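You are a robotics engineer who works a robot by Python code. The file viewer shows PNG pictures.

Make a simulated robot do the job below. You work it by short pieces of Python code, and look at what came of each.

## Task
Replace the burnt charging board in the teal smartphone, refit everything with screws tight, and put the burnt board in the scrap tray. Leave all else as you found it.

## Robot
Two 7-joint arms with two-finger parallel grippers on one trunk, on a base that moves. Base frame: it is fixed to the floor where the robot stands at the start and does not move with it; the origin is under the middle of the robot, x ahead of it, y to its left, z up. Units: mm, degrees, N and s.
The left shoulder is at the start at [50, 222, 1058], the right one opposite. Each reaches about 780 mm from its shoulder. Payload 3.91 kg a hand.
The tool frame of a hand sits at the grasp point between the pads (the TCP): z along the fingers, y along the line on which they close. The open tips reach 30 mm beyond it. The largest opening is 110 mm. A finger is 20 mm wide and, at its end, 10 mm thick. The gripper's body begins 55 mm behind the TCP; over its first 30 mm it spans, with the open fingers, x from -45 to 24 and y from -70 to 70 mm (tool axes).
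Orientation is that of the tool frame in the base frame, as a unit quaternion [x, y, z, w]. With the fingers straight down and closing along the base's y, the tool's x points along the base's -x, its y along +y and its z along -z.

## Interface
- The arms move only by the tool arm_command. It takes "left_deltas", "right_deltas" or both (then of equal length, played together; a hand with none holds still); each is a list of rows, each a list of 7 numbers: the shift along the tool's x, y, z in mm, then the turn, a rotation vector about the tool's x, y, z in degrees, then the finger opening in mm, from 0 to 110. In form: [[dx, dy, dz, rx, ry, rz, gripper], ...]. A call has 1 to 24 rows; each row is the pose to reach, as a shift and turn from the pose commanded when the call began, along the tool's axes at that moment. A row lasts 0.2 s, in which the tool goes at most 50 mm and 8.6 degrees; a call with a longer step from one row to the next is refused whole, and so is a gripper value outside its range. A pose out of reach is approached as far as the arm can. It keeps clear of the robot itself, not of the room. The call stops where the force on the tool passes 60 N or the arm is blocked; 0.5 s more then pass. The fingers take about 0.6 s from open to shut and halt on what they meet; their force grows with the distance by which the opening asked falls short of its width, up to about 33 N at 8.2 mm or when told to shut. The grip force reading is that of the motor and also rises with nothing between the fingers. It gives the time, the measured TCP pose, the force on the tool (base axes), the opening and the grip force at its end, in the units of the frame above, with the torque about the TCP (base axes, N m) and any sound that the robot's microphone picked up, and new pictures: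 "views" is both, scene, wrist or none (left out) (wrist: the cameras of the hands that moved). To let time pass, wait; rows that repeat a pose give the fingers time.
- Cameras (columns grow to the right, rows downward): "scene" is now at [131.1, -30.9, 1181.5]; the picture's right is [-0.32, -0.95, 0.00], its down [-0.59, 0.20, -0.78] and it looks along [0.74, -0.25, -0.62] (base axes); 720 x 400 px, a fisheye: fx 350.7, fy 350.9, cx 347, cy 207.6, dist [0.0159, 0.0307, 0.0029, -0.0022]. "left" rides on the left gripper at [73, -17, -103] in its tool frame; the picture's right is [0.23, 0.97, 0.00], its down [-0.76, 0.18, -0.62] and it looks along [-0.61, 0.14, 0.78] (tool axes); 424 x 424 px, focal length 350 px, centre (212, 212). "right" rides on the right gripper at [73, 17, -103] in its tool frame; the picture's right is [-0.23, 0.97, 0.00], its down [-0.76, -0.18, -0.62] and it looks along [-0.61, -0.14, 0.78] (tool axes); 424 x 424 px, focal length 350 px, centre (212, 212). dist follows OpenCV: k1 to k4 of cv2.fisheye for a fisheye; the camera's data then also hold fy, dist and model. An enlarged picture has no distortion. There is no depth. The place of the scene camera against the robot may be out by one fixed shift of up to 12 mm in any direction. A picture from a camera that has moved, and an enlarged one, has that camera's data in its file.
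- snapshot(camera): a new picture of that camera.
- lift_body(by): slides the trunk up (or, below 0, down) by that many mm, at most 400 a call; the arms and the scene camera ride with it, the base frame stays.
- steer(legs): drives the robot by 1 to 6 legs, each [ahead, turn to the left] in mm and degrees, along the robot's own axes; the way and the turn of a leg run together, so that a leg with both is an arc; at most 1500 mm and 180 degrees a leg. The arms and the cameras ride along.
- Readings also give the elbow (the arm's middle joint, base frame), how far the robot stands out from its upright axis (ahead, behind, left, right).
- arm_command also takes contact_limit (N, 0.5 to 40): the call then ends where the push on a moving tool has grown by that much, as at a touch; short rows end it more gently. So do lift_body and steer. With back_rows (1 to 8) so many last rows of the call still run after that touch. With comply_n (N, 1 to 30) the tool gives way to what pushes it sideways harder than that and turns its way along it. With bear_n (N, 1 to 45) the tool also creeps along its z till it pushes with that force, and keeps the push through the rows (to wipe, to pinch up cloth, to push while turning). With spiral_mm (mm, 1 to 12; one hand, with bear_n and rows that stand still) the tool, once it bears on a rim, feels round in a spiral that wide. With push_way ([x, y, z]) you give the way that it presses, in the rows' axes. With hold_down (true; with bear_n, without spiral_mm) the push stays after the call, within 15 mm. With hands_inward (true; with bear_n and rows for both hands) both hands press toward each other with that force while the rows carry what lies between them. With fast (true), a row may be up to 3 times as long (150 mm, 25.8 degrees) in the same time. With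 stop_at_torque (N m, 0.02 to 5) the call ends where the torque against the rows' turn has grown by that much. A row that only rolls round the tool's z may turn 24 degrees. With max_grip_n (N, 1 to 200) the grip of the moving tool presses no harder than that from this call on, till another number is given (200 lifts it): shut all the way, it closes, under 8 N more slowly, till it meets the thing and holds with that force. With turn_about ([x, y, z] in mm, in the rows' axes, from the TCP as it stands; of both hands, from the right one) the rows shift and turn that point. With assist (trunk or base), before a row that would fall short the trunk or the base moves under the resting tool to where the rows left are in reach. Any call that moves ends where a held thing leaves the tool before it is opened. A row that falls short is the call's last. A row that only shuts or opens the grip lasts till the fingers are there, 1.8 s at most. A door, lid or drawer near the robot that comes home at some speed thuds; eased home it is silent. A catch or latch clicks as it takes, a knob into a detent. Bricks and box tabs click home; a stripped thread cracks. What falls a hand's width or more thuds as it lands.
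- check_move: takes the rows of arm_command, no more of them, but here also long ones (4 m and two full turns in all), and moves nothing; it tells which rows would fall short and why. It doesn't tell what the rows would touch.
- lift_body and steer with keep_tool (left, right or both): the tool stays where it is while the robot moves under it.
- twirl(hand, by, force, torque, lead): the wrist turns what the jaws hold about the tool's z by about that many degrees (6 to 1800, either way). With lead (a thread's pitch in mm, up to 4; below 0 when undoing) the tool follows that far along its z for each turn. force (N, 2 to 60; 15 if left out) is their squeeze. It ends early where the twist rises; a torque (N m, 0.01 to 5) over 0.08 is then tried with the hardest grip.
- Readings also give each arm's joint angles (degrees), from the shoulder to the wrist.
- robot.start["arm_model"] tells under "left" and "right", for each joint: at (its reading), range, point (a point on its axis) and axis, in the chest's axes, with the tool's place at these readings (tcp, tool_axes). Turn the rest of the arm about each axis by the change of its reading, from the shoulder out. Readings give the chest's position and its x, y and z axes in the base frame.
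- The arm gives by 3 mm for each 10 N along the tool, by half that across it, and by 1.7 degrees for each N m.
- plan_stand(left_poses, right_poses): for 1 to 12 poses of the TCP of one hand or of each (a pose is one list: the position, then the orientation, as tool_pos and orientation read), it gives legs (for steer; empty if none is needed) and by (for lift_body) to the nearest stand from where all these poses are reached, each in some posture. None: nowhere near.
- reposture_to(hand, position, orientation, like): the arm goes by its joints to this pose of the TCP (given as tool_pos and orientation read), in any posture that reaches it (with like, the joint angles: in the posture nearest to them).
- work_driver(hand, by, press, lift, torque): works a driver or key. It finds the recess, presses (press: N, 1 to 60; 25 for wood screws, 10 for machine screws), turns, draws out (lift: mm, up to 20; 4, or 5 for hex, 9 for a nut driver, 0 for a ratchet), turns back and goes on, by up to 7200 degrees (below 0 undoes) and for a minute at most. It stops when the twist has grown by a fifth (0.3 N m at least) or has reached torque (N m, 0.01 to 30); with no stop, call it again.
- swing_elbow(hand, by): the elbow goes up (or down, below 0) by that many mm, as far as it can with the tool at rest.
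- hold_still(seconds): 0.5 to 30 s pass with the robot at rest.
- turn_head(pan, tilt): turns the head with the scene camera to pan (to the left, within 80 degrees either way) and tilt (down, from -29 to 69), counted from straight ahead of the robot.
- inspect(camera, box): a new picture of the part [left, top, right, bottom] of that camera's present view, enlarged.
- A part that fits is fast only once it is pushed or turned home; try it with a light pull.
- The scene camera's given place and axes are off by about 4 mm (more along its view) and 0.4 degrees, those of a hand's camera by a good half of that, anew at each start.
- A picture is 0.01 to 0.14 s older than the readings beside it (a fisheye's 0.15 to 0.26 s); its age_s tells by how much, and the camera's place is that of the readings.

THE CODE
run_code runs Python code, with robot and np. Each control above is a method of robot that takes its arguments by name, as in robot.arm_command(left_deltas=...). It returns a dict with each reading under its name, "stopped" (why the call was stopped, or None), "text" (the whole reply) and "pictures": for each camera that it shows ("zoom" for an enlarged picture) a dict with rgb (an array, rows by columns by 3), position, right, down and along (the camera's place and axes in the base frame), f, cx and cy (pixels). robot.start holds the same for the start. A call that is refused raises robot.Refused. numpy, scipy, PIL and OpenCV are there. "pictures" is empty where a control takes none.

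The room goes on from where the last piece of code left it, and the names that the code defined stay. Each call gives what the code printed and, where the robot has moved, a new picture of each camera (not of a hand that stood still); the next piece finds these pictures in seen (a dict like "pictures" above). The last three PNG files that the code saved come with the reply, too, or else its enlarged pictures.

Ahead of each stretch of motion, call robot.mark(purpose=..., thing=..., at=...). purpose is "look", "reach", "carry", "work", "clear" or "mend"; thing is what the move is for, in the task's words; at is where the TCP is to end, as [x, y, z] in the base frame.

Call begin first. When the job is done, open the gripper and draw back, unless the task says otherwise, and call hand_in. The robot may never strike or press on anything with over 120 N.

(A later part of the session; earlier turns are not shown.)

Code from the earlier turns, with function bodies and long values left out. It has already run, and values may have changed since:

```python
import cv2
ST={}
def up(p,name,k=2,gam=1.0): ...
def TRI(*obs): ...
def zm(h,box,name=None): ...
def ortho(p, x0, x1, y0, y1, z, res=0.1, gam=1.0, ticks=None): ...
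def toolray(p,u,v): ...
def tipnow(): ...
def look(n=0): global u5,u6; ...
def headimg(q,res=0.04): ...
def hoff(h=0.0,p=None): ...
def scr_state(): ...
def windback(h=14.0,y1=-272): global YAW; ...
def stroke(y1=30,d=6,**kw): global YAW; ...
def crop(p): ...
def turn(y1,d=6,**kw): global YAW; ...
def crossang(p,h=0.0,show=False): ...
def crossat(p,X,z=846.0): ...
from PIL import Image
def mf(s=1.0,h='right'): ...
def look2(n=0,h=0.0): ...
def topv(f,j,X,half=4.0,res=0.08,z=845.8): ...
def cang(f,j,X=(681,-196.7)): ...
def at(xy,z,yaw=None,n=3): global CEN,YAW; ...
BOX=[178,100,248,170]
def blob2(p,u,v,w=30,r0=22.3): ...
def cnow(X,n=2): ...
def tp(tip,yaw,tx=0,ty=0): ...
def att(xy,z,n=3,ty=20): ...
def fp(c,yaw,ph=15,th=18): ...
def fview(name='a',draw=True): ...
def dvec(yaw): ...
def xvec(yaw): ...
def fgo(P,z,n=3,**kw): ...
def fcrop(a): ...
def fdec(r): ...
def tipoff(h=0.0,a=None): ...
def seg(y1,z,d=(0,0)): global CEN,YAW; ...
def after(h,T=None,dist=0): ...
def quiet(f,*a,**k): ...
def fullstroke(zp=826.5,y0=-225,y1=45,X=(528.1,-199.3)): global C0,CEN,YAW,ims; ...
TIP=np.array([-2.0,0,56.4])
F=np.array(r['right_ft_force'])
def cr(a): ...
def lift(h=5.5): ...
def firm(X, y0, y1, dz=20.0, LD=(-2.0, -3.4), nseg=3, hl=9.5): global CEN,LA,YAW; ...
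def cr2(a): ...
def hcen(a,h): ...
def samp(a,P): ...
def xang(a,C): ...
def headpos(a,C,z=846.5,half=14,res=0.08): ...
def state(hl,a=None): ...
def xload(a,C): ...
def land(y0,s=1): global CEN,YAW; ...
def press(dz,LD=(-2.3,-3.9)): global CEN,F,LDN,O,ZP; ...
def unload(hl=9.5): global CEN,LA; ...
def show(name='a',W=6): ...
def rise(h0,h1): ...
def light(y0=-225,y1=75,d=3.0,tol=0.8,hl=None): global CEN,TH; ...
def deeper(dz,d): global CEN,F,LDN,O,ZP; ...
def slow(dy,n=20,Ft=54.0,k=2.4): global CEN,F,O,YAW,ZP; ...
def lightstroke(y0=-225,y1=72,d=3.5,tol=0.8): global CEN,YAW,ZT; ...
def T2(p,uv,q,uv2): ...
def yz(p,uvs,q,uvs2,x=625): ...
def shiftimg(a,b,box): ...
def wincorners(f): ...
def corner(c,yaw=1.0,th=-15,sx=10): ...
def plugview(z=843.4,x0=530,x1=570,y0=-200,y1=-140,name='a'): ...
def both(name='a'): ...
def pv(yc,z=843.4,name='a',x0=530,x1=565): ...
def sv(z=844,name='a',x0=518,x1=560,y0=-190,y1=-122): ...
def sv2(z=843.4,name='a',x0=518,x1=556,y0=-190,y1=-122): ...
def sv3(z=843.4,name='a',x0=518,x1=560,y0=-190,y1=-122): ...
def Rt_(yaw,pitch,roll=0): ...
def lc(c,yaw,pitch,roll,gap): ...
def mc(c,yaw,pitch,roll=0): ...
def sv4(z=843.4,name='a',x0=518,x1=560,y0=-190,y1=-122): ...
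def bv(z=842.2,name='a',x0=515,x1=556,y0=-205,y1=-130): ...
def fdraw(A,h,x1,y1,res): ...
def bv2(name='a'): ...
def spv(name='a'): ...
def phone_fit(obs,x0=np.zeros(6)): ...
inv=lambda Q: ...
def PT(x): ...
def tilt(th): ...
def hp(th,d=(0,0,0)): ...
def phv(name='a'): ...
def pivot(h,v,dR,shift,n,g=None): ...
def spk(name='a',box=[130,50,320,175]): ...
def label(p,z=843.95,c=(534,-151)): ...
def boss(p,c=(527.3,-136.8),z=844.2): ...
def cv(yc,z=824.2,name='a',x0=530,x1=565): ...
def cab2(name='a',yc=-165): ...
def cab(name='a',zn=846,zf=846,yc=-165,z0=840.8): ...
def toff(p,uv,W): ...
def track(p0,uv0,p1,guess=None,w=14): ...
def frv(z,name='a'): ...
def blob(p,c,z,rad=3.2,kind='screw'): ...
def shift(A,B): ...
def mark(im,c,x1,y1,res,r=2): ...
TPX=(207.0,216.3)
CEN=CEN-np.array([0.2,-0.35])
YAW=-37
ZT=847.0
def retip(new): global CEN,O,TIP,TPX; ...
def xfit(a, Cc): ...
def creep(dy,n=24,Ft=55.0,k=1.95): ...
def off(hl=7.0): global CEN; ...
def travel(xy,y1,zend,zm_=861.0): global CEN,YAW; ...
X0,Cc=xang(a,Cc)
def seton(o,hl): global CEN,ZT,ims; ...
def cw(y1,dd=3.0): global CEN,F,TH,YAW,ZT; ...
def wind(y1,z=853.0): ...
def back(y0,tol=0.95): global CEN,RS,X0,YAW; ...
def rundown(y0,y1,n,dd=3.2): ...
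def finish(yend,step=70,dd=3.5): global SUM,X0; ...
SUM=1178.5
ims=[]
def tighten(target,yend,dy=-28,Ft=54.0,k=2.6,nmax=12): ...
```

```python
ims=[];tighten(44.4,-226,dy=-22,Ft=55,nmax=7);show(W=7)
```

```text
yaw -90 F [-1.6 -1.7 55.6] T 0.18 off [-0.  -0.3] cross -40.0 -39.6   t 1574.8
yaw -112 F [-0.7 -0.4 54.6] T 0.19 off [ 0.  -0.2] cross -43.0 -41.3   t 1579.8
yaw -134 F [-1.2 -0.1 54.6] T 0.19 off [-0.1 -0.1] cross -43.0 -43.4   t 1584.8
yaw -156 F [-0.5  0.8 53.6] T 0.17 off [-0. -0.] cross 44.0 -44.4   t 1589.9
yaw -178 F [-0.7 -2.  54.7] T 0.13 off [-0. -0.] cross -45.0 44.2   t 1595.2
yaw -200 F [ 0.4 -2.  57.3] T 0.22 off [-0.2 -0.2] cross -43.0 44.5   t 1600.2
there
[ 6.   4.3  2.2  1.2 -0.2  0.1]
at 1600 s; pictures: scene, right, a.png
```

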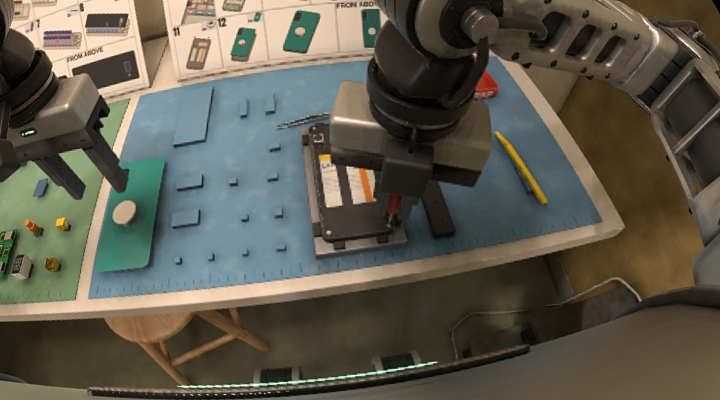

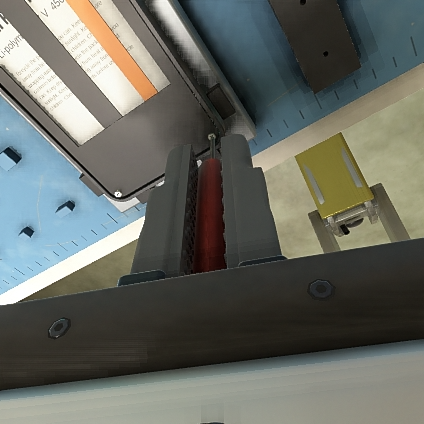

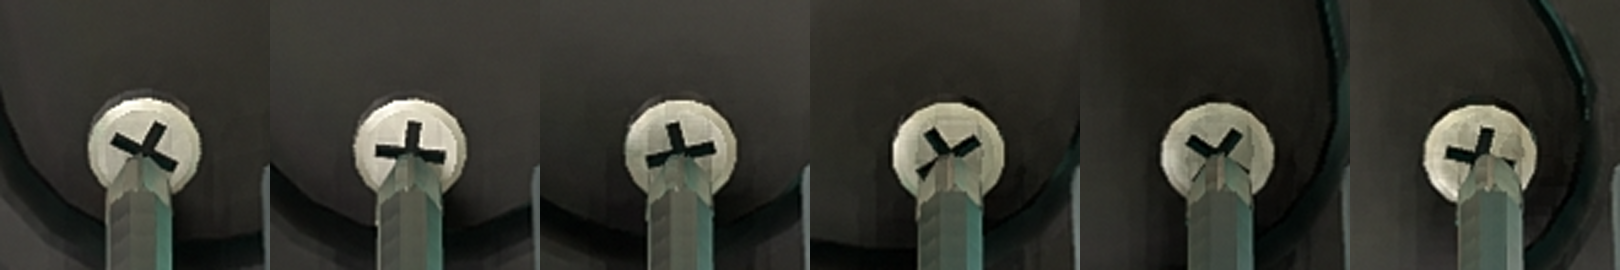

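```python
robot.mark(purpose='reach',thing='near left screw',at=[527,-139,905])
a=off();print(CEN,ZT)
travel(CEN+[-1.15,63.0]+np.array([0.0,0.0]),68,854.5,zm_=858)
a=zm('right',BOX);up(a,'a',2,0.8)
d=zm('scene',[310,205,350,250]);up(d,'b',1,0.7)
```

```text
lifted: cross 44.3 44.3 off [1.5 1.4]  [-0.5, -0.8, 0.2]
[ 527.81 -199.15] 847.2967890800654
right read [ 527.1 -138.7  909.8] [68.24  0.29 -0.22] F [1.1, -0.1, 0.3] T [-0.01, -0.03, 0.0] gap 11.3 gf 33.2 t 1606.0 stopped: None
   > left_mean force: [0.08, -0.32, -0.07]
   > right_mean force: [-0.32, 0.0, -0.46]
   > stops so far: 1, the hardest at 62 N
['right_joint angles: [87.0, 17.5, -80.1, 124.6, -87.4, 98.8, -141.9]', "right joints allow a turn about the tool's z of: [310.0, -30.0]"]
at 1606 s; pictures: scene, right, a.png, b.png
```

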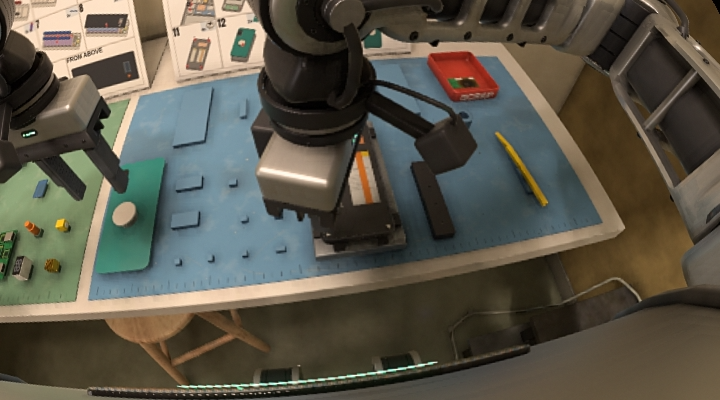

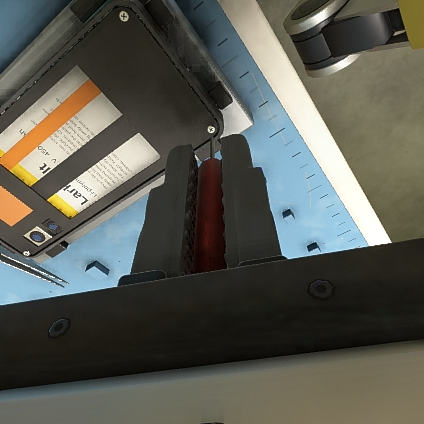

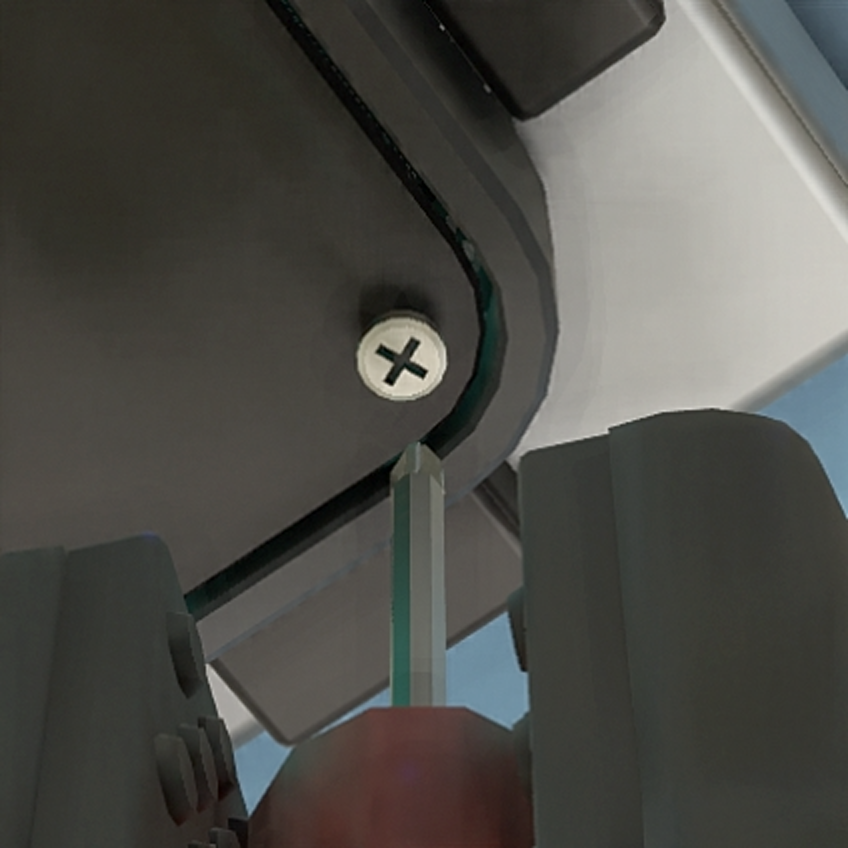

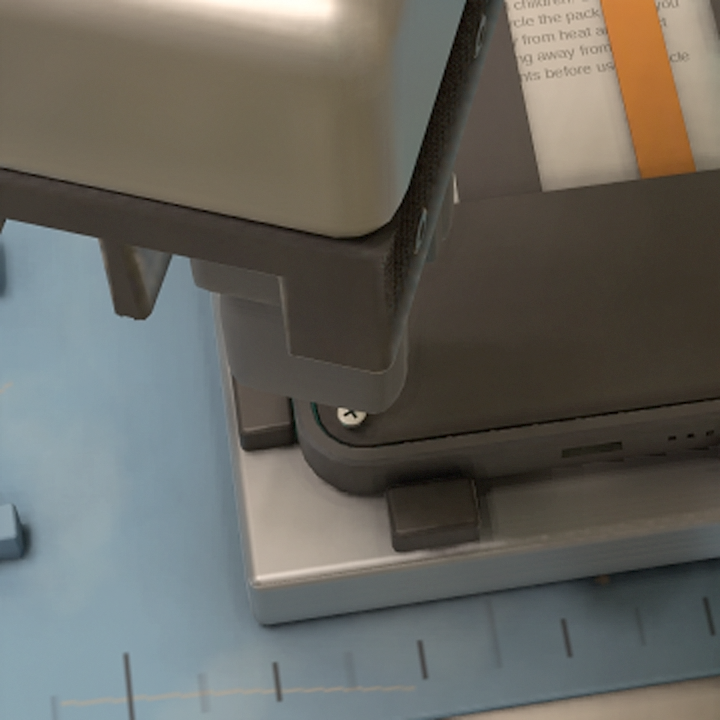

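```python
quiet(retip,(208.9,221.8));print(TIP)
hl=5.7;Cc,o=hcen(a,hl);X0,Cc=xang(a,Cc);H0=headpos(a,Cc);XS=X0;print('off',o,'cross',X0,xfit(a,Cc))
robot.mark(purpose='work',thing='near left screw',at=[526,-139,902])
ims=[];TH=0;seton(o,hl)
x0=X0;cw(-222,3.5);back(72);show()
```

```text
[-2.53  0.04 56.4 ]
off [0.15 1.38] cross 24.0 24.0
set on: ZT 848.8 off [0.2 0.4] F [-0.02, 0.04, 0.27]
cw end off [-0.3  0.2] F [-0.1  1.6  7.1] Tz -0.02 touch 847.7 ZT 848.5 cross 4.3 expect 4 TH 290   t 1611.1
land [0.4 0.2] Fz 1.2 cross 2.3 rise [-0.87, 0.16, 0.89]
at 1616 s; pictures: scene, right, a.png
```

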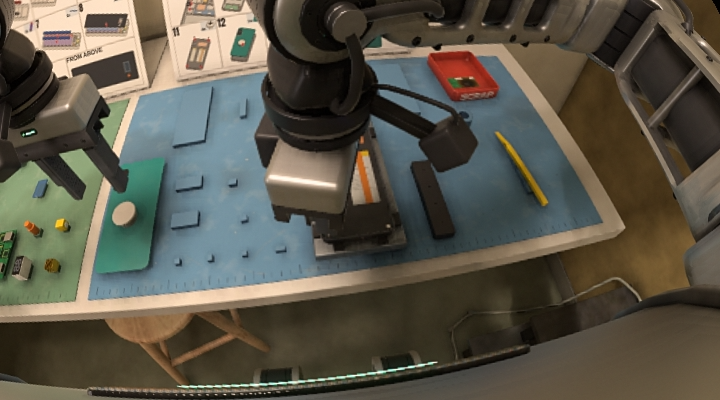

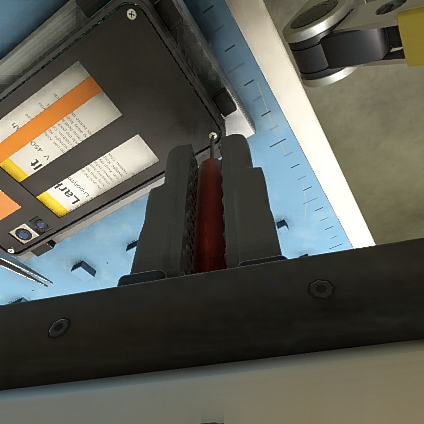

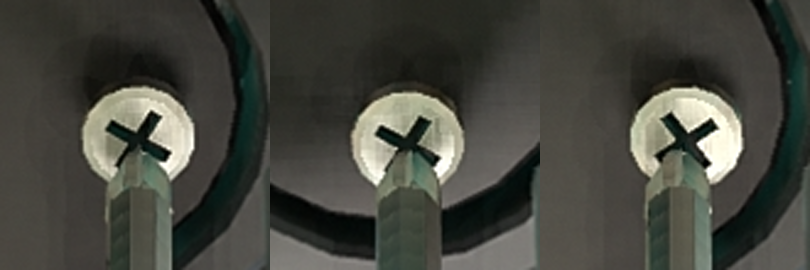

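```python
ims=[];rundown(72,-222,3,3.5)
SUM=TH-((X0-(XS-TH)+45)%90-45);print('turned',SUM)
assert TH==290+3*294 and SUM>1140
cw(72-(1420-SUM)-12,3.5);show(W=7)
```

```text
cw end off [-0.3  0.4] F [-0.2  0.1  7.2] Tz -0.03 touch 847.2 ZT 847.9 cross -19.2 expect -22 TH 584   t 1619.6
land [-0.1 -0.4] Fz 1.7 cross -20.4 rise [-1.44, 0.11, 0.91] 
cw end off [ 0.2 -0.2] F [-0.5 -0.2  9.1] Tz 0.01 touch 847.3 ZT 847.3 cross -43.3 expect -44 TH 878   t 1627.8
land [0.5 0.6] Fz 1.6 cross -43.3 rise [-1.67, 0.11, 0.88] 
cw end off [-0.4  0.3] F [-0.4  2.6  9.1] Tz 0.04 touch 847.1 ZT 847.1 cross 24.0 expect 23 TH 1172   t 1636.1
land [-0.1 -0.3] Fz 2.1 cross 21.4 rise [-2.09, 0.08, 0.85] 
turned 1172.6
cw end off [ 0.4 -0.3] F [-0.5 -0.9  9.2] Tz 0.04 touch 846.8 ZT 846.8 cross -38.7 expect 32 TH 1431.4   t 1644.0
at 1644 s; pictures: scene, right, a.png
```

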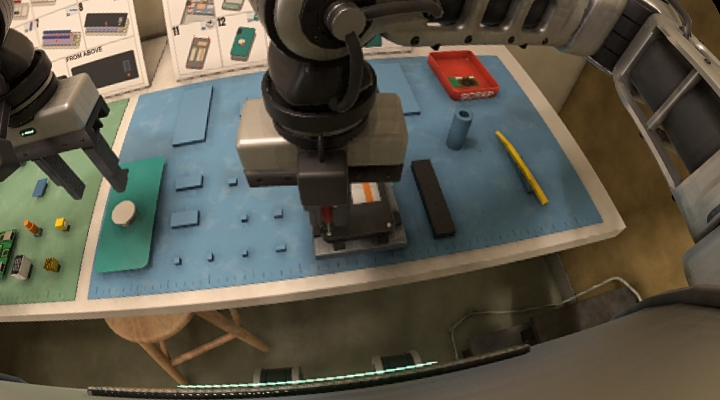

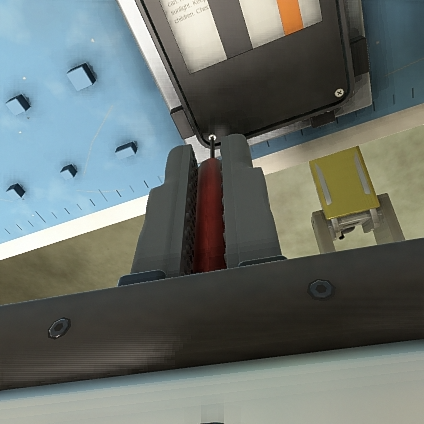

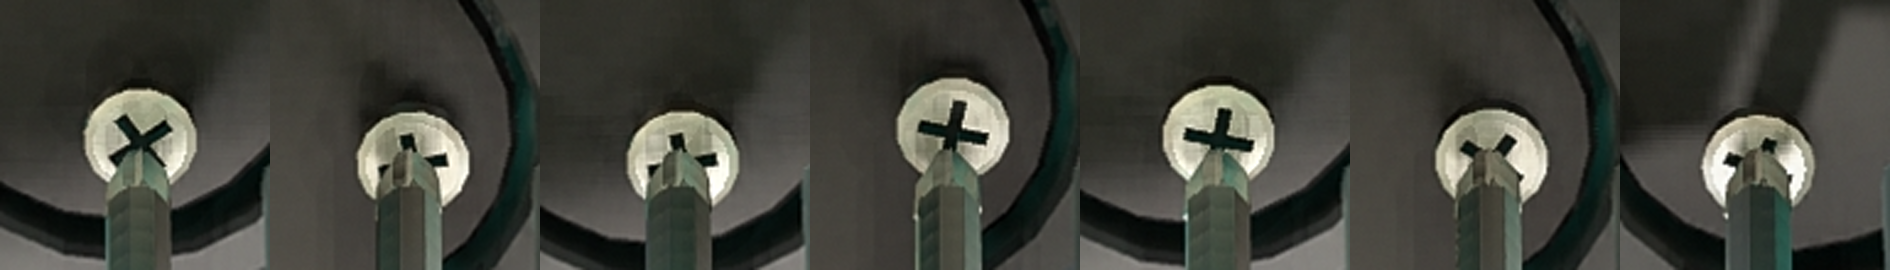

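```python
ims=[];back(72,tol=0.7)
r=press(11,(-2.3,-3.9));ims.append(cr(zm('right',BOX)))
assert np.hypot(*O)<1.2
r=deeper(float(np.clip((50-F[2])/2.6,5,9)),(-0.95,-1.6))
assert np.hypot(*O)<1.2
tighten(23,-224,dy=-23,Ft=54.5,nmax=5);show(W=8)
```

```text
land [-0.   0.7] Fz 2.0 cross -41.9 rise [-2.39, 0.05, 0.85]  [-0.   0.8] [-0.1  0.4]
press [-0.3  5.2 31.3] [-0.1  0.3] (np.float64(-42.0), 59) 
deeper [-0.1  2.5 45.7] [-0.1  0.3] [-2.3  -2.26] 18.192307692307736 
yaw 49 F [ 0.5  0.2 48.1] T 0.18 off [-0.4 -0. ] cross -43.0 -43.6   t 1656.5
yaw 26 F [-2.3 -0.2 55.3] T 0.16 off [-0.6 -0.1] cross -45.0 37.1   t 1661.5
yaw 3 F [-0.6  0.2 53.5] T 0.23 off [-0.8 -0.4] cross 34.0 37.1   t 1666.5
yaw -20 F [-1.7 -1.5 55.7] T 0.23 off [-0.6 -0.1] cross 35.0 35.8   t 1671.5
yaw -43 F [-0.4 -0.2 54.2] T 0.18 off [-0.4 -0.2] cross 34.0 34.7   t 1676.5
[23.4 14.1 14.1 12.8 11.7]
at 1676 s; pictures: scene, right
```

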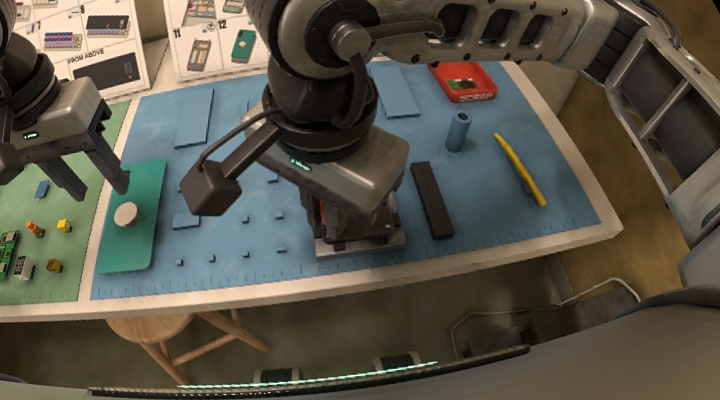

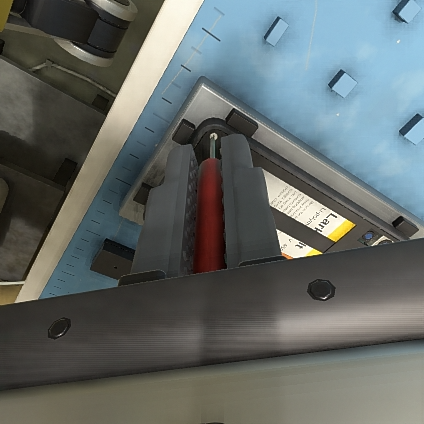

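```python
ims=[];tighten(23,-226,dy=-18,Ft=55,nmax=10);show(W=5)
```

```text
yaw -61 F [-1.5  0.8 54.1] T 0.2 off [-0.2 -0.2] cross 31.0 32.5   t 1681.4
yaw -79 F [-1.7  0.3 55.4] T 0.19 off [-0.2 -0.2] cross 33.0 30.9   t 1686.4
yaw -97 F [-1.2 -2.  56. ] T 0.12 off [-0.1 -0.2] cross 29.0 29.2   t 1691.4
yaw -115 F [ 0.  -0.5 53.3] T 0.18 off [-0.1 -0.2] cross 28.0 28.3   t 1696.3
yaw -133 F [-1.1 -1.2 56.8] T 0.24 off [-0.1 -0.2] cross 25.0 26.9   t 1701.2
yaw -151 F [-0.2  0.3 53.1] T 0.14 off [-0.2 -0.3] cross 27.0 25.5   t 1706.3
yaw -169 F [-0.3 -1.6 53.7] T 0.24 off [-0.2 -0.2] cross 26.0 23.8   t 1711.2
yaw -187 F [-0.8 -2.4 56.3] T 0.21 off [-0.1 -0.3] cross 24.0 24.8   t 1716.3
yaw -205 F [-2.  -0.7 53.6] T 0.24 off [-0.2 -0.3] cross 24.0 22.7   t 1721.3
yaw -223 F [-1.6 -2.6 55.9] T 0.19 off [-0.2 -0.3] cross 24.0 23.1   t 1726.3
there
[ 9.5  7.9  6.2  5.3  3.9  2.5  0.8  1.8 -0.3  0.1]
at 1726 s; pictures: scene, right, a.png
```

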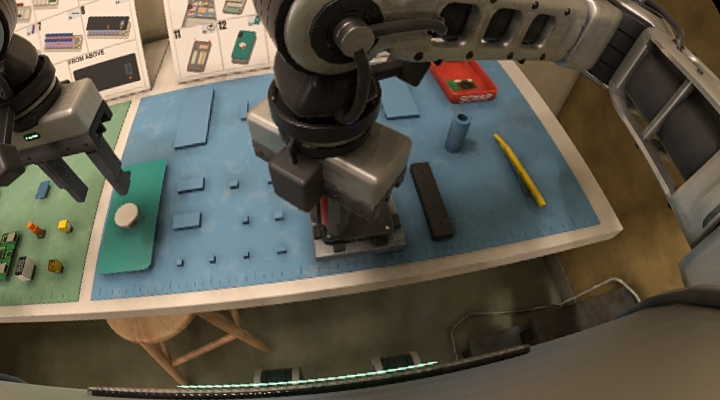

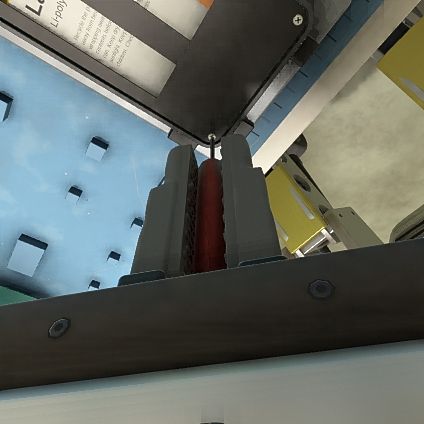

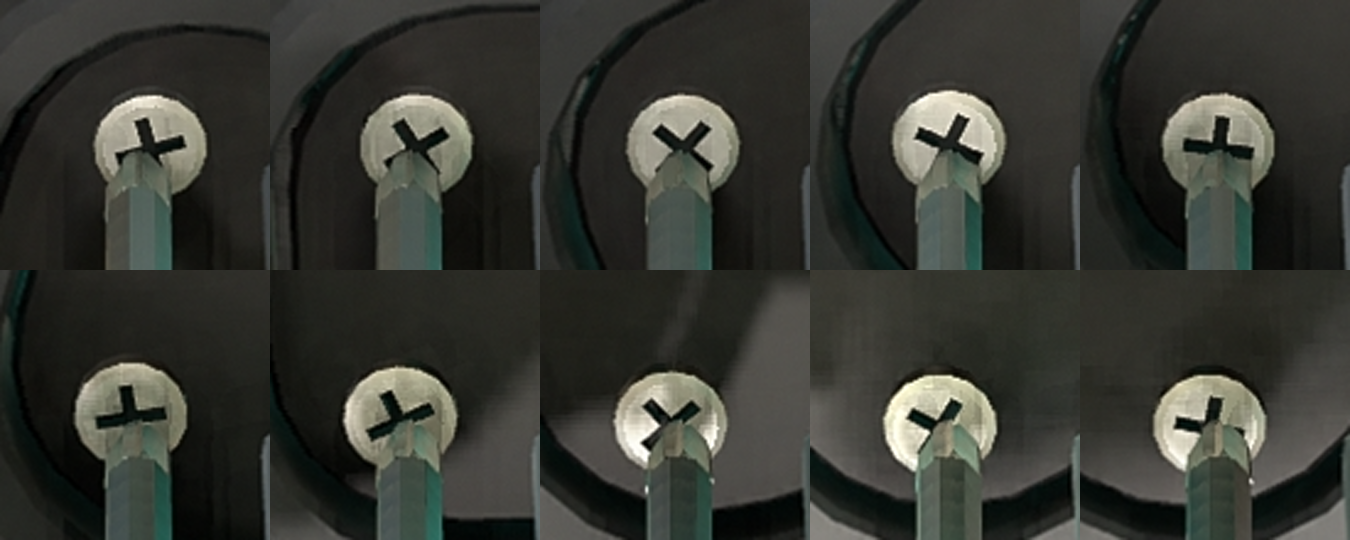

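```python
robot.mark(purpose='reach',thing='far left screw',at=[678,-135,905])
a=off();print(CEN,ZT)
travel((680.0,-134.3),38,854.5,zm_=860)
a=zm('right',BOX);up(a,'a',2,0.8)
d=zm('scene',[295,100,335,145]);up(d,'b',1,0.7)
```

```text
lifted: cross 22.9 22.9 off [ 1.3 -0.7]  [-0.5, -0.1, -0.3]
[ 526.88 -138.11] 846.8237457264956
right read [ 678.7 -134.7  911.1] [37.81  0.22 -0.29] F [-0.2, -0.9, 0.3] T [-0.02, -0.04, 0.03] gap 11.3 gf 33.1 t 1732.0 stopped: None
   > left_mean force: [-0.1, 0.2, -0.14]
   > right_mean force: [0.17, -0.13, -0.03]
   > stops so far: 1, the hardest at 62 N
['right_joint angles: [88.3, 15.4, -80.6, 92.4, -91.5, 98.7, -141.9]', "right joints allow a turn about the tool's z of: [310.0, -30.0]"]
at 1732 s; pictures: scene, right, a.png, b.png
```

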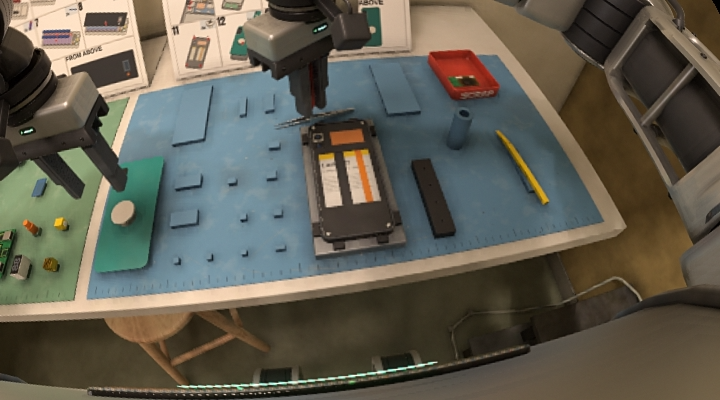

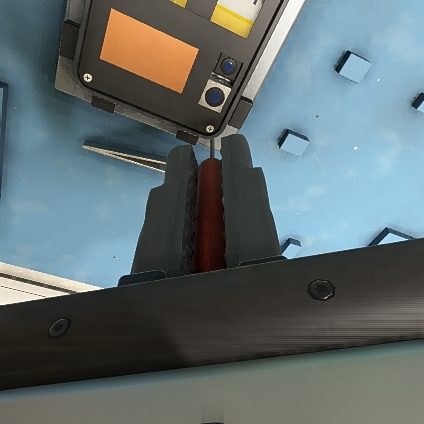

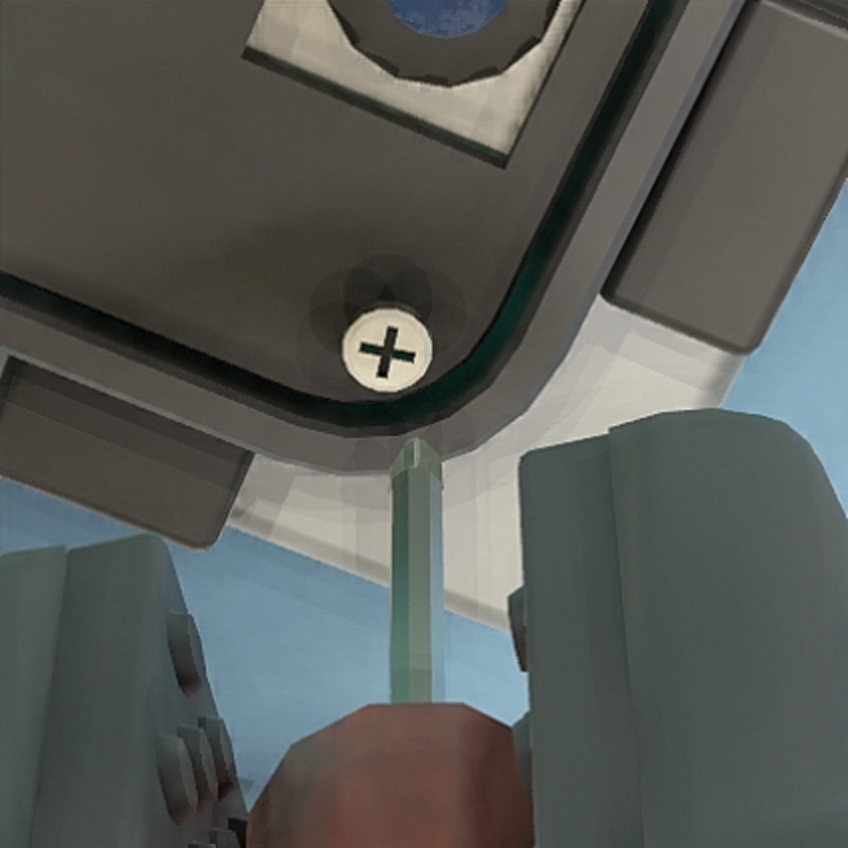

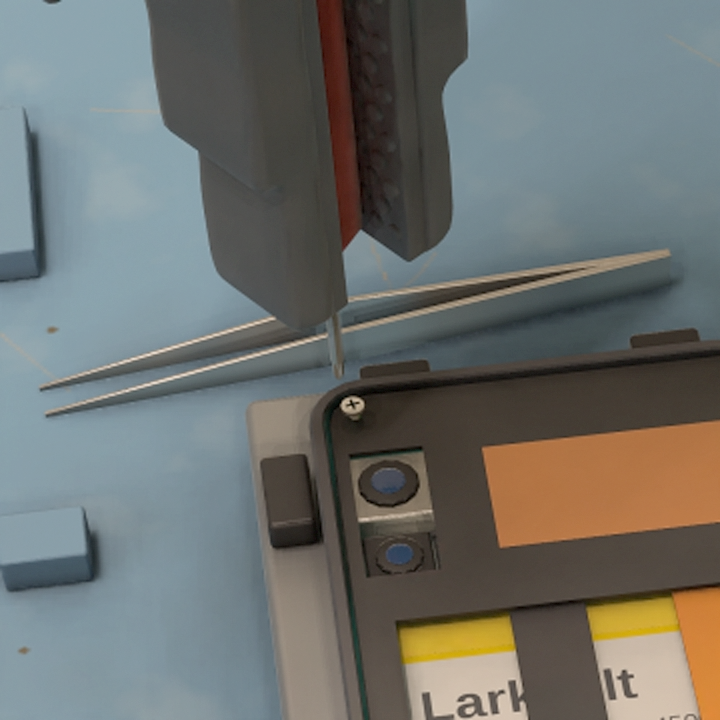

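```python
quiet(retip,(208.2,218.8));print(TIP)
tip_,e1=TRI((d,339.5,378),(a,*TPX));hd_,e2=TRI((d,352,405),(a,387.5/2-.25,351/2-.25));df=tip_-hd_;print(df,e1,e2)
hl=float(np.clip(df[2],5.5,7));Cc,o=hcen(a,hl);X0,Cc=xang(a,Cc);H0=headpos(a,Cc);XS=X0;print('off',o,'cross',X0,xfit(a,Cc))
robot.mark(purpose='work',thing='far left screw',at=[678,-136,902])
KZ=1.95;LL=np.array([-0.15,-0.18])
ims=[];TH=0;seton(o,hl)
cw(-262,4.2);back(45);show()
```

```text
[-2.26  0.04 56.4 ]
[0.68 1.59 5.5 ] [0.87, 0.87] [0.96, 0.96]
off [0.73 1.8 ] cross 12.6 12.6
set on: ZT 849.0 off [ 0.4 -0.9] F [0.16, -0.51, 0.07] [-0.3  0.8] [-0.5 -0.3]
cw end off [-0.3 -0.5] F [-0.5  1.6  3.9] Tz 0.01 touch 846.5 ZT 848.7 cross -11.5 expect -17 TH 300   t 1738.5
land [0.4 0.6] Fz 0.4 cross -15.2 rise [-0.69, 0.01, 0.94]
at 1743 s; pictures: scene, right, a.png
```

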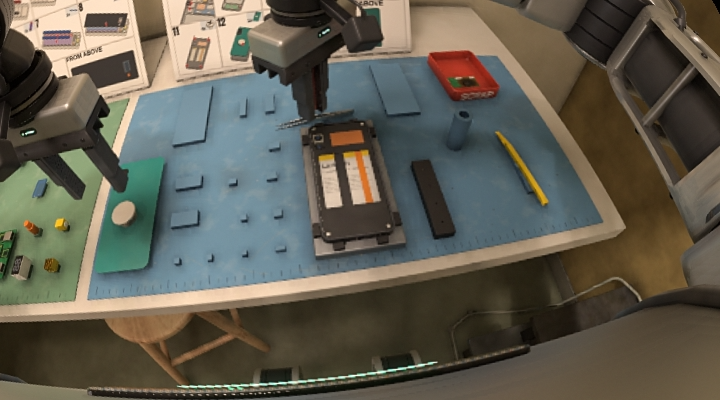

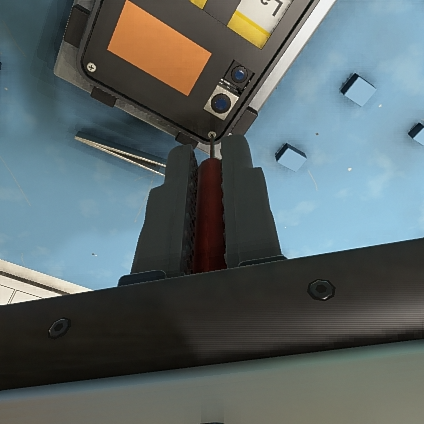

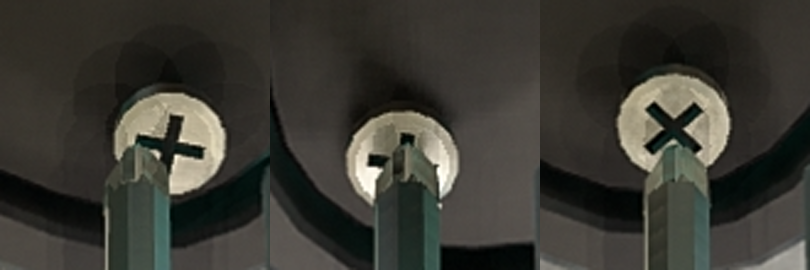

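```python
ims=[];rundown(45,-262,3,4.0)
SUM=TH-((X0-(XS-TH)+45)%90-45);print('turned',SUM)
assert TH==300+3*307 and SUM>1185
cw(45-(1420-SUM)-18,4.2);show(W=7)
```

```text
cw end off [-0.2 -0.4] F [-0.3  1.5  6.5] Tz 0.0 touch 847.1 ZT 847.8 cross 39.2 expect 38 TH 607   t 1747.0
land [1.  0.3] Fz 0.9 cross 39.5 rise [-1.07, 0.09, 0.92]  [-0.2  0.5]
cw end off [-0.5  0. ] F [0.2 1.6 6.1] Tz -0.02 touch 846.4 ZT 847.2 cross 6.0 expect 2 TH 914   t 1756.2
land [ 0.6 -0. ] Fz 1.7 cross 4.7 rise [-1.63, -0.01, 0.91] 
cw end off [0.4 0.7] F [ 1.4 -0.8  9.5] Tz 0.01 touch 847.5 ZT 846.6 cross -31.9 expect -32 TH 1221   t 1764.7
land [ 0.3 -0.9] Fz 0.9 cross -31.8 rise [-1.68, 0.02, 0.9]  [0.4 0.1]
turned 1214.3999999999999
cw end off [-1.3  0. ] F [0.9 0.8 8.6] Tz 0.05 touch 846.9 ZT 846.7 cross 35.9 expect 15 TH 1444.6000000000001   t 1773.3
at 1773 s; pictures: scene, right, a.png
```

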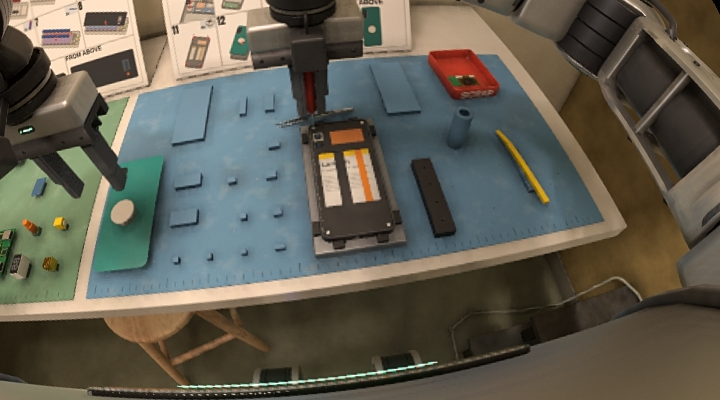

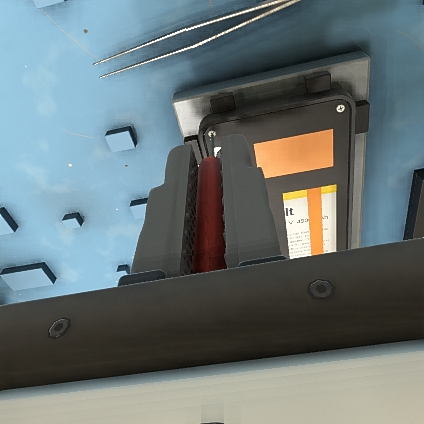

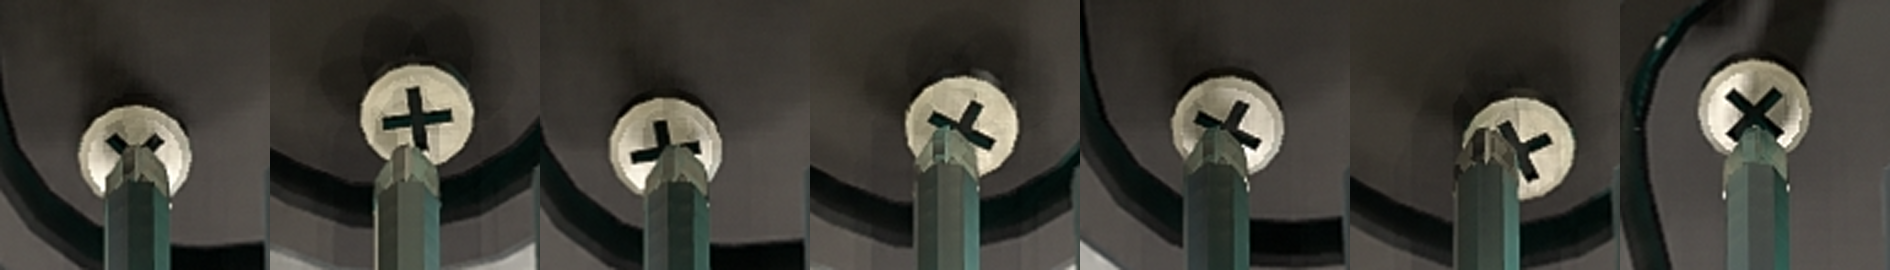

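```python
a=zm('right',BOX);Image.fromarray(cv2.resize(a['rgb'][170:260,162:252],(900,900),interpolation=cv2.INTER_CUBIC)).save('a.png');print(TPX,ST['right_finger_gap'])
```

```text
(208.2, 218.8) 11.2
at 1773 s; pictures: a.png
```

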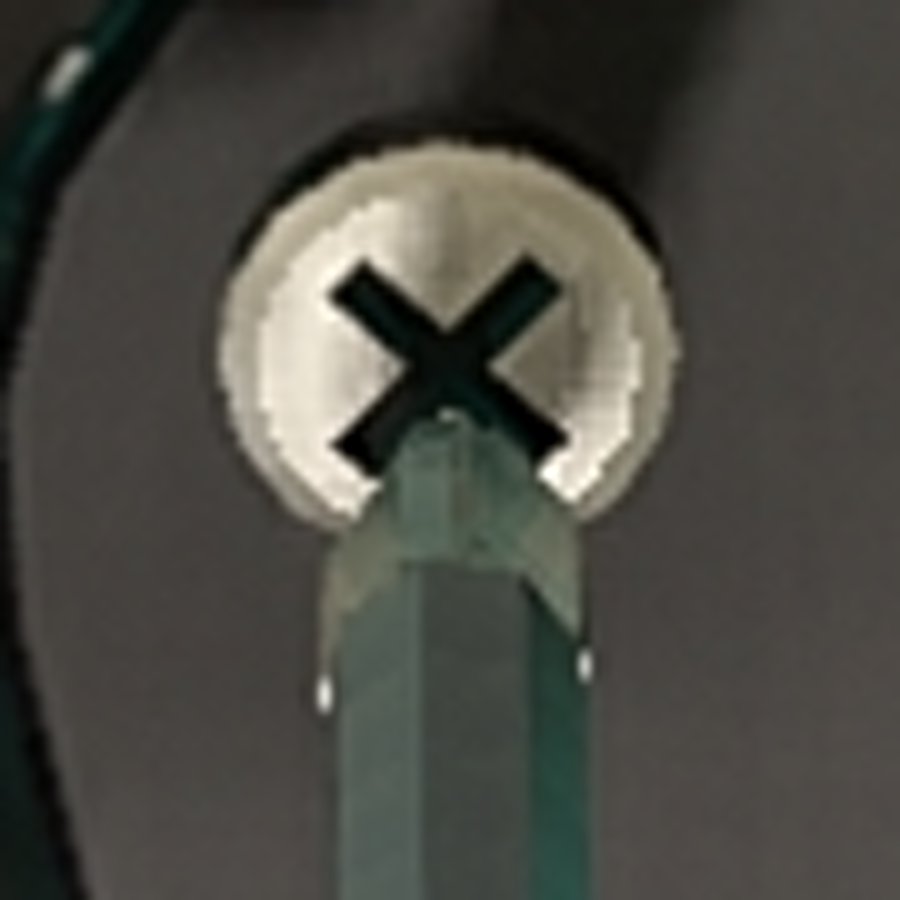

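```python
retip((206.7,210.8))
ims=[];back(45,tol=0.7)
r=press(14,(-3.1,-3.8));ims.append(cr(zm('right',BOX)))
assert np.hypot(*O)<1.2
r=deeper(float(np.clip((49-F[2])/1.95,6,12)),(-1.6,-2.0));show()
```

```text
TIP [-1.53  0.08 56.4 ] O [-0.57  0.  ] cross (np.float64(39.0), 41)
land [1.1 0.6] Fz 0.4 cross 35.1 rise [-1.97, -0.07, 0.85]  [1.1 0.5] [-0.  -0.6]
press [ 0.   0.5 27.4] [ 0.1 -0.5] (np.float64(32.0), 49) 
deeper [-0.3 -2.4 46.3] [-1.2 -1.8] [-3.77 -4.52] 25.076923076923094
at 1780 s; pictures: scene, right, a.png
```

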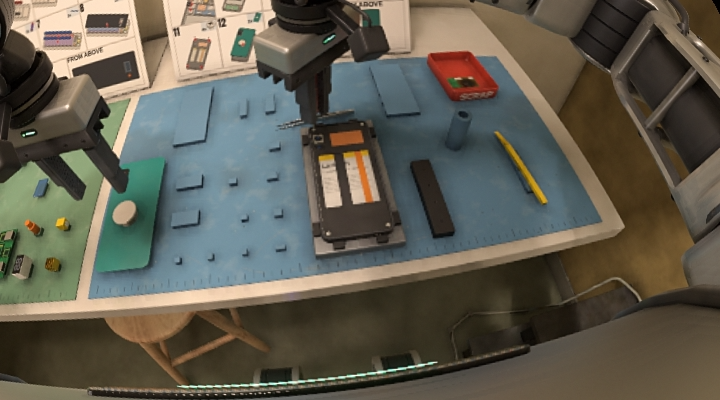

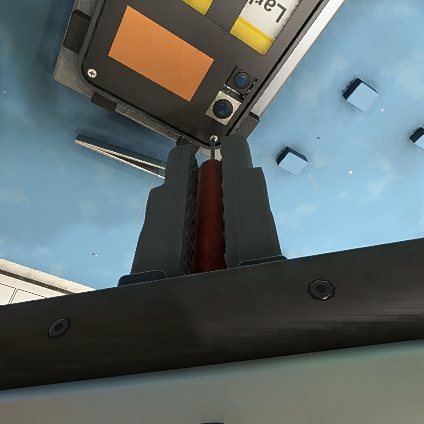

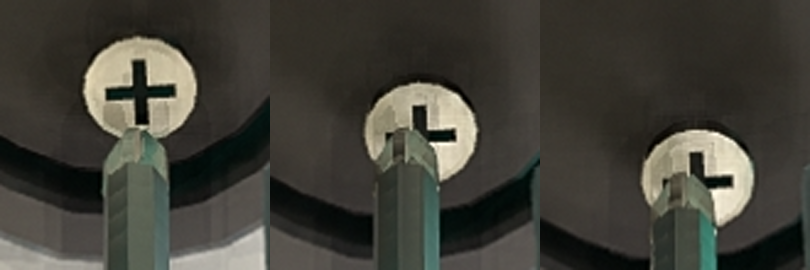

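```python
a=zm('right',BOX);Image.fromarray(cv2.resize(a['rgb'][190:280,162:252],(900,900),interpolation=cv2.INTER_CUBIC)).save('a.png');print(TPX,ST['right_finger_gap'],ST['right_torque'])
```

```text
(206.7, 210.8) 11.2 [0.13, -0.18, 0.04]
at 1780 s; pictures: a.png
```

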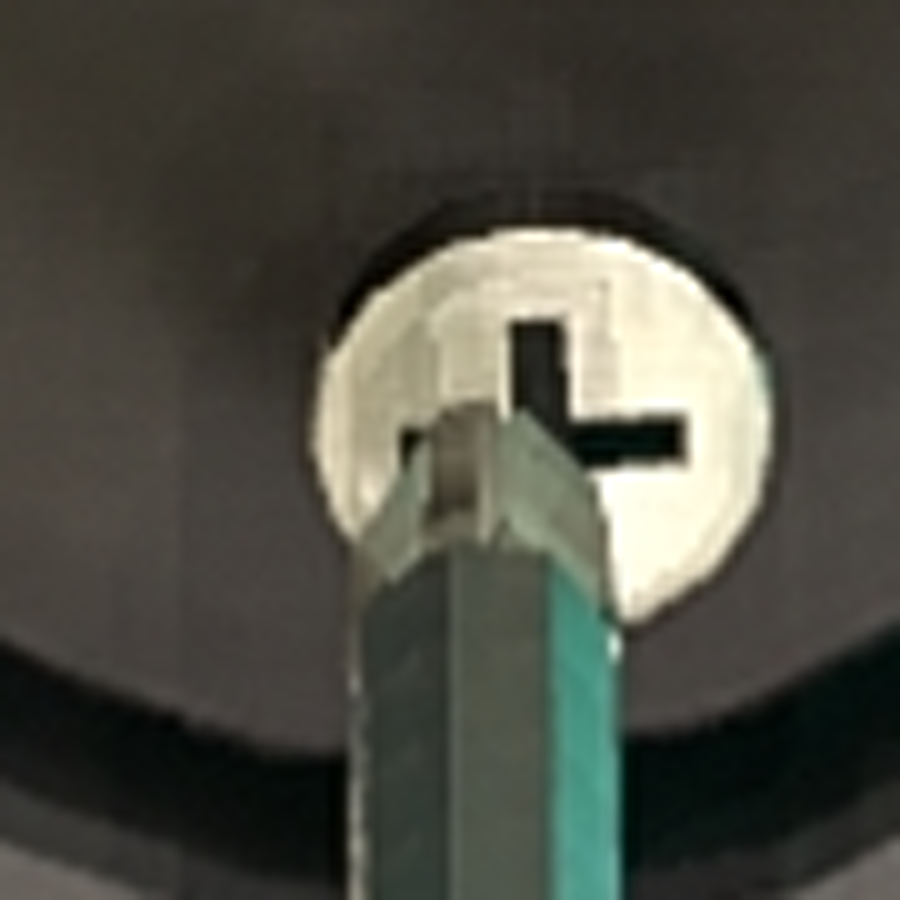

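```python
retip((209.4,229.7));ims=[]
tighten(11.6,-262,dy=-20,Ft=54,k=1.95,nmax=4);show()
```

```text
TIP [-3.27 -0.09 56.4 ] O [ 0.05 -0.52] cross (np.float64(33.0), 48)
yaw 25 F [-1.4 -0.6 49.9] T 0.07 off [-0.5 -0.5] cross 27.0 30.1   t 1785.5
yaw 5 F [-1.3 -2.7 51.1] T 0.19 off [-1.  -0.4] cross 11.0 23.3   t 1790.6
yaw -15 F [-4.4 -0.9 52.5] T 0.18 off [-1.1 -0.2] cross 21.0 22.5   t 1795.5
yaw -35 F [-2.  -0.8 57.4] T 0.19 off [-1.1  0.1] cross 22.0 20.6   t 1800.6
[18.5 11.7 10.9  9. ]
at 1801 s; pictures: scene, right, a.png
```

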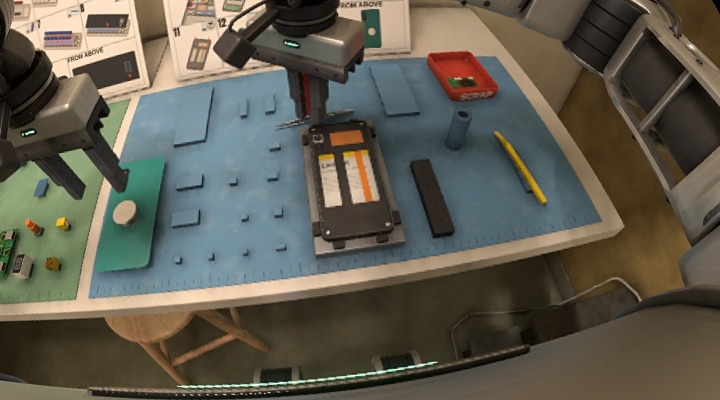

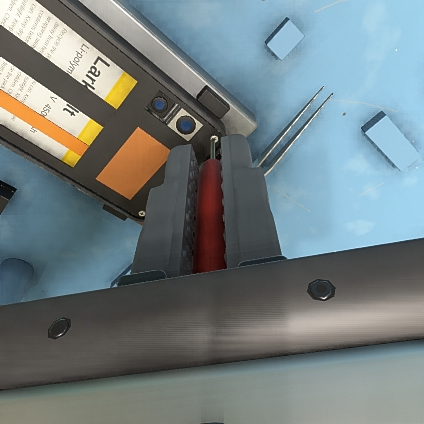

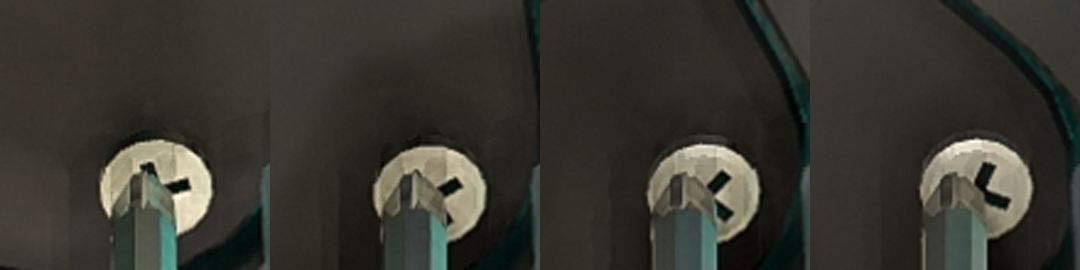

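```python
ims=[];tighten(11.6,-262,dy=-20,Ft=54.5,k=1.95,nmax=10);show(W=5)
```

```text
yaw -55 F [-2.1  0.7 53.1] T 0.21 off [-1.   0.1] cross 16.0 18.7   t 1805.5
yaw -75 F [-2.7  0.  52.6] T 0.17 off [-0.9  0.1] cross 12.0 16.9   t 1810.5
yaw -95 F [-2.4 -0.4 55.2] T 0.18 off [-0.6  0.2] cross 13.0 16.0   t 1815.5
yaw -115 F [-1.3  1.3 54.4] T 0.19 off [-0.4  0.2] cross 15.0 14.9   t 1820.6
yaw -135 F [-0.4 -1.3 53.5] T 0.2 off [-0.3  0.1] cross 13.0 13.3   t 1825.6
yaw -155 F [-1.2  0.8 53.8] T 0.15 off [-0.2 -0.4] cross 11.0 12.3   t 1830.5
yaw -175 F [-0.9 -0.5 54.2] T 0.21 off [-0.  -0.4] cross 15.0 14.9   t 1835.7
yaw -195 F [-0.8 -1.5 54.9] T 0.21 off [ 0.2 -0.5] cross 15.0 24.0   t 1840.7
yaw -215 F [-0.3 -1.6 56.6] T 0.15 off [-0.  -0.6] cross 9.0 20.3   t 1845.7
yaw -235 F [-0.9 -1.  52.9] T 0.15 off [-0.  -0.6] cross 22.0 17.4   t 1850.8
[ 7.1  5.3  4.4  3.3  1.7  0.7  3.3 12.4  8.7  5.8]
at 1851 s; pictures: scene, right, a.png
```

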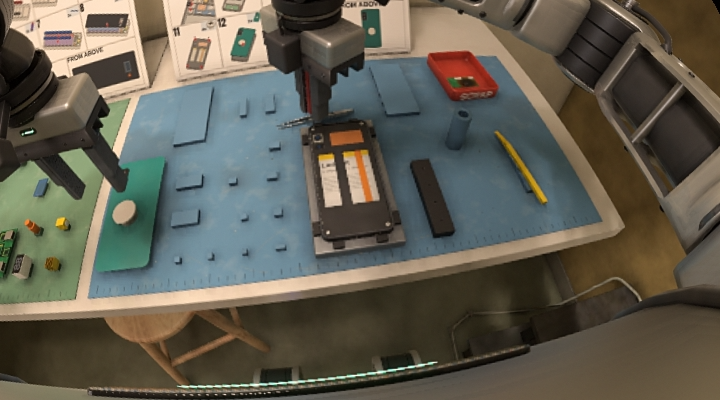

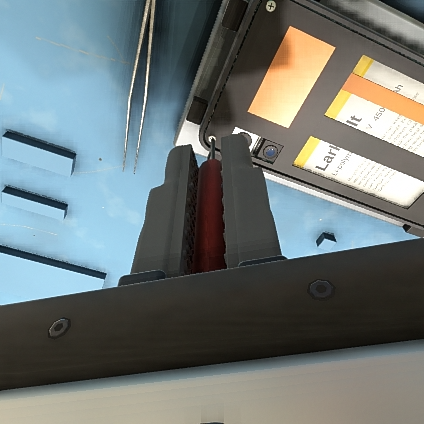

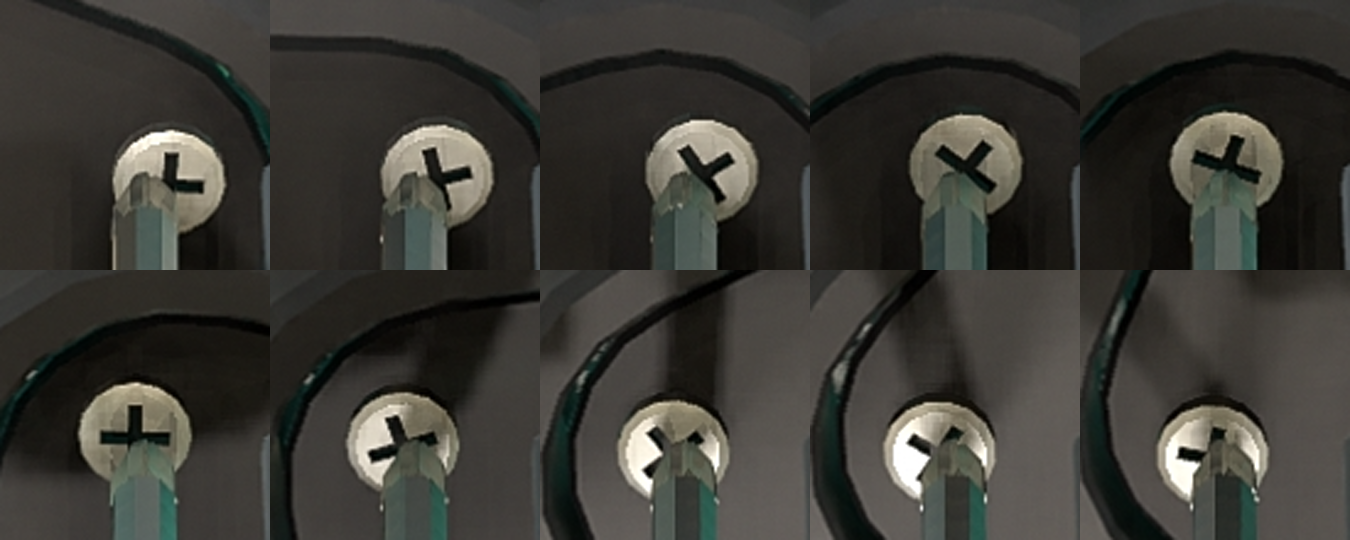

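```python
robot.mark(purpose='clear',thing='far left screw',at=[680,-133,911])
a=off(8.0)
s=zm('scene',[295,115,415,260])
for k,c in (('NL',(527.2,-136.9)),('NR',(528.3,-199.8)),('FL',(679.8,-133)),('FR',(681,-196))):
    print(k,blob(s,c,845.4))
Image.fromarray(ortho(s,510,700,-215,-118,845.2,0.18,0.6,10)).save('b.png')
```

```text
lifted: cross 11.0 11.0 off [1.4 1.1]  [0.7, 0.2, -0.4]
NL [ 527.67 -136.19    1.86]
NR [ 528.58 -199.3     1.9 ]
FL [ 680.52 -133.91    2.  ]
FR [ 681.33 -197.02    1.97]
at 1853 s; pictures: scene, right, a.png, b.png
```

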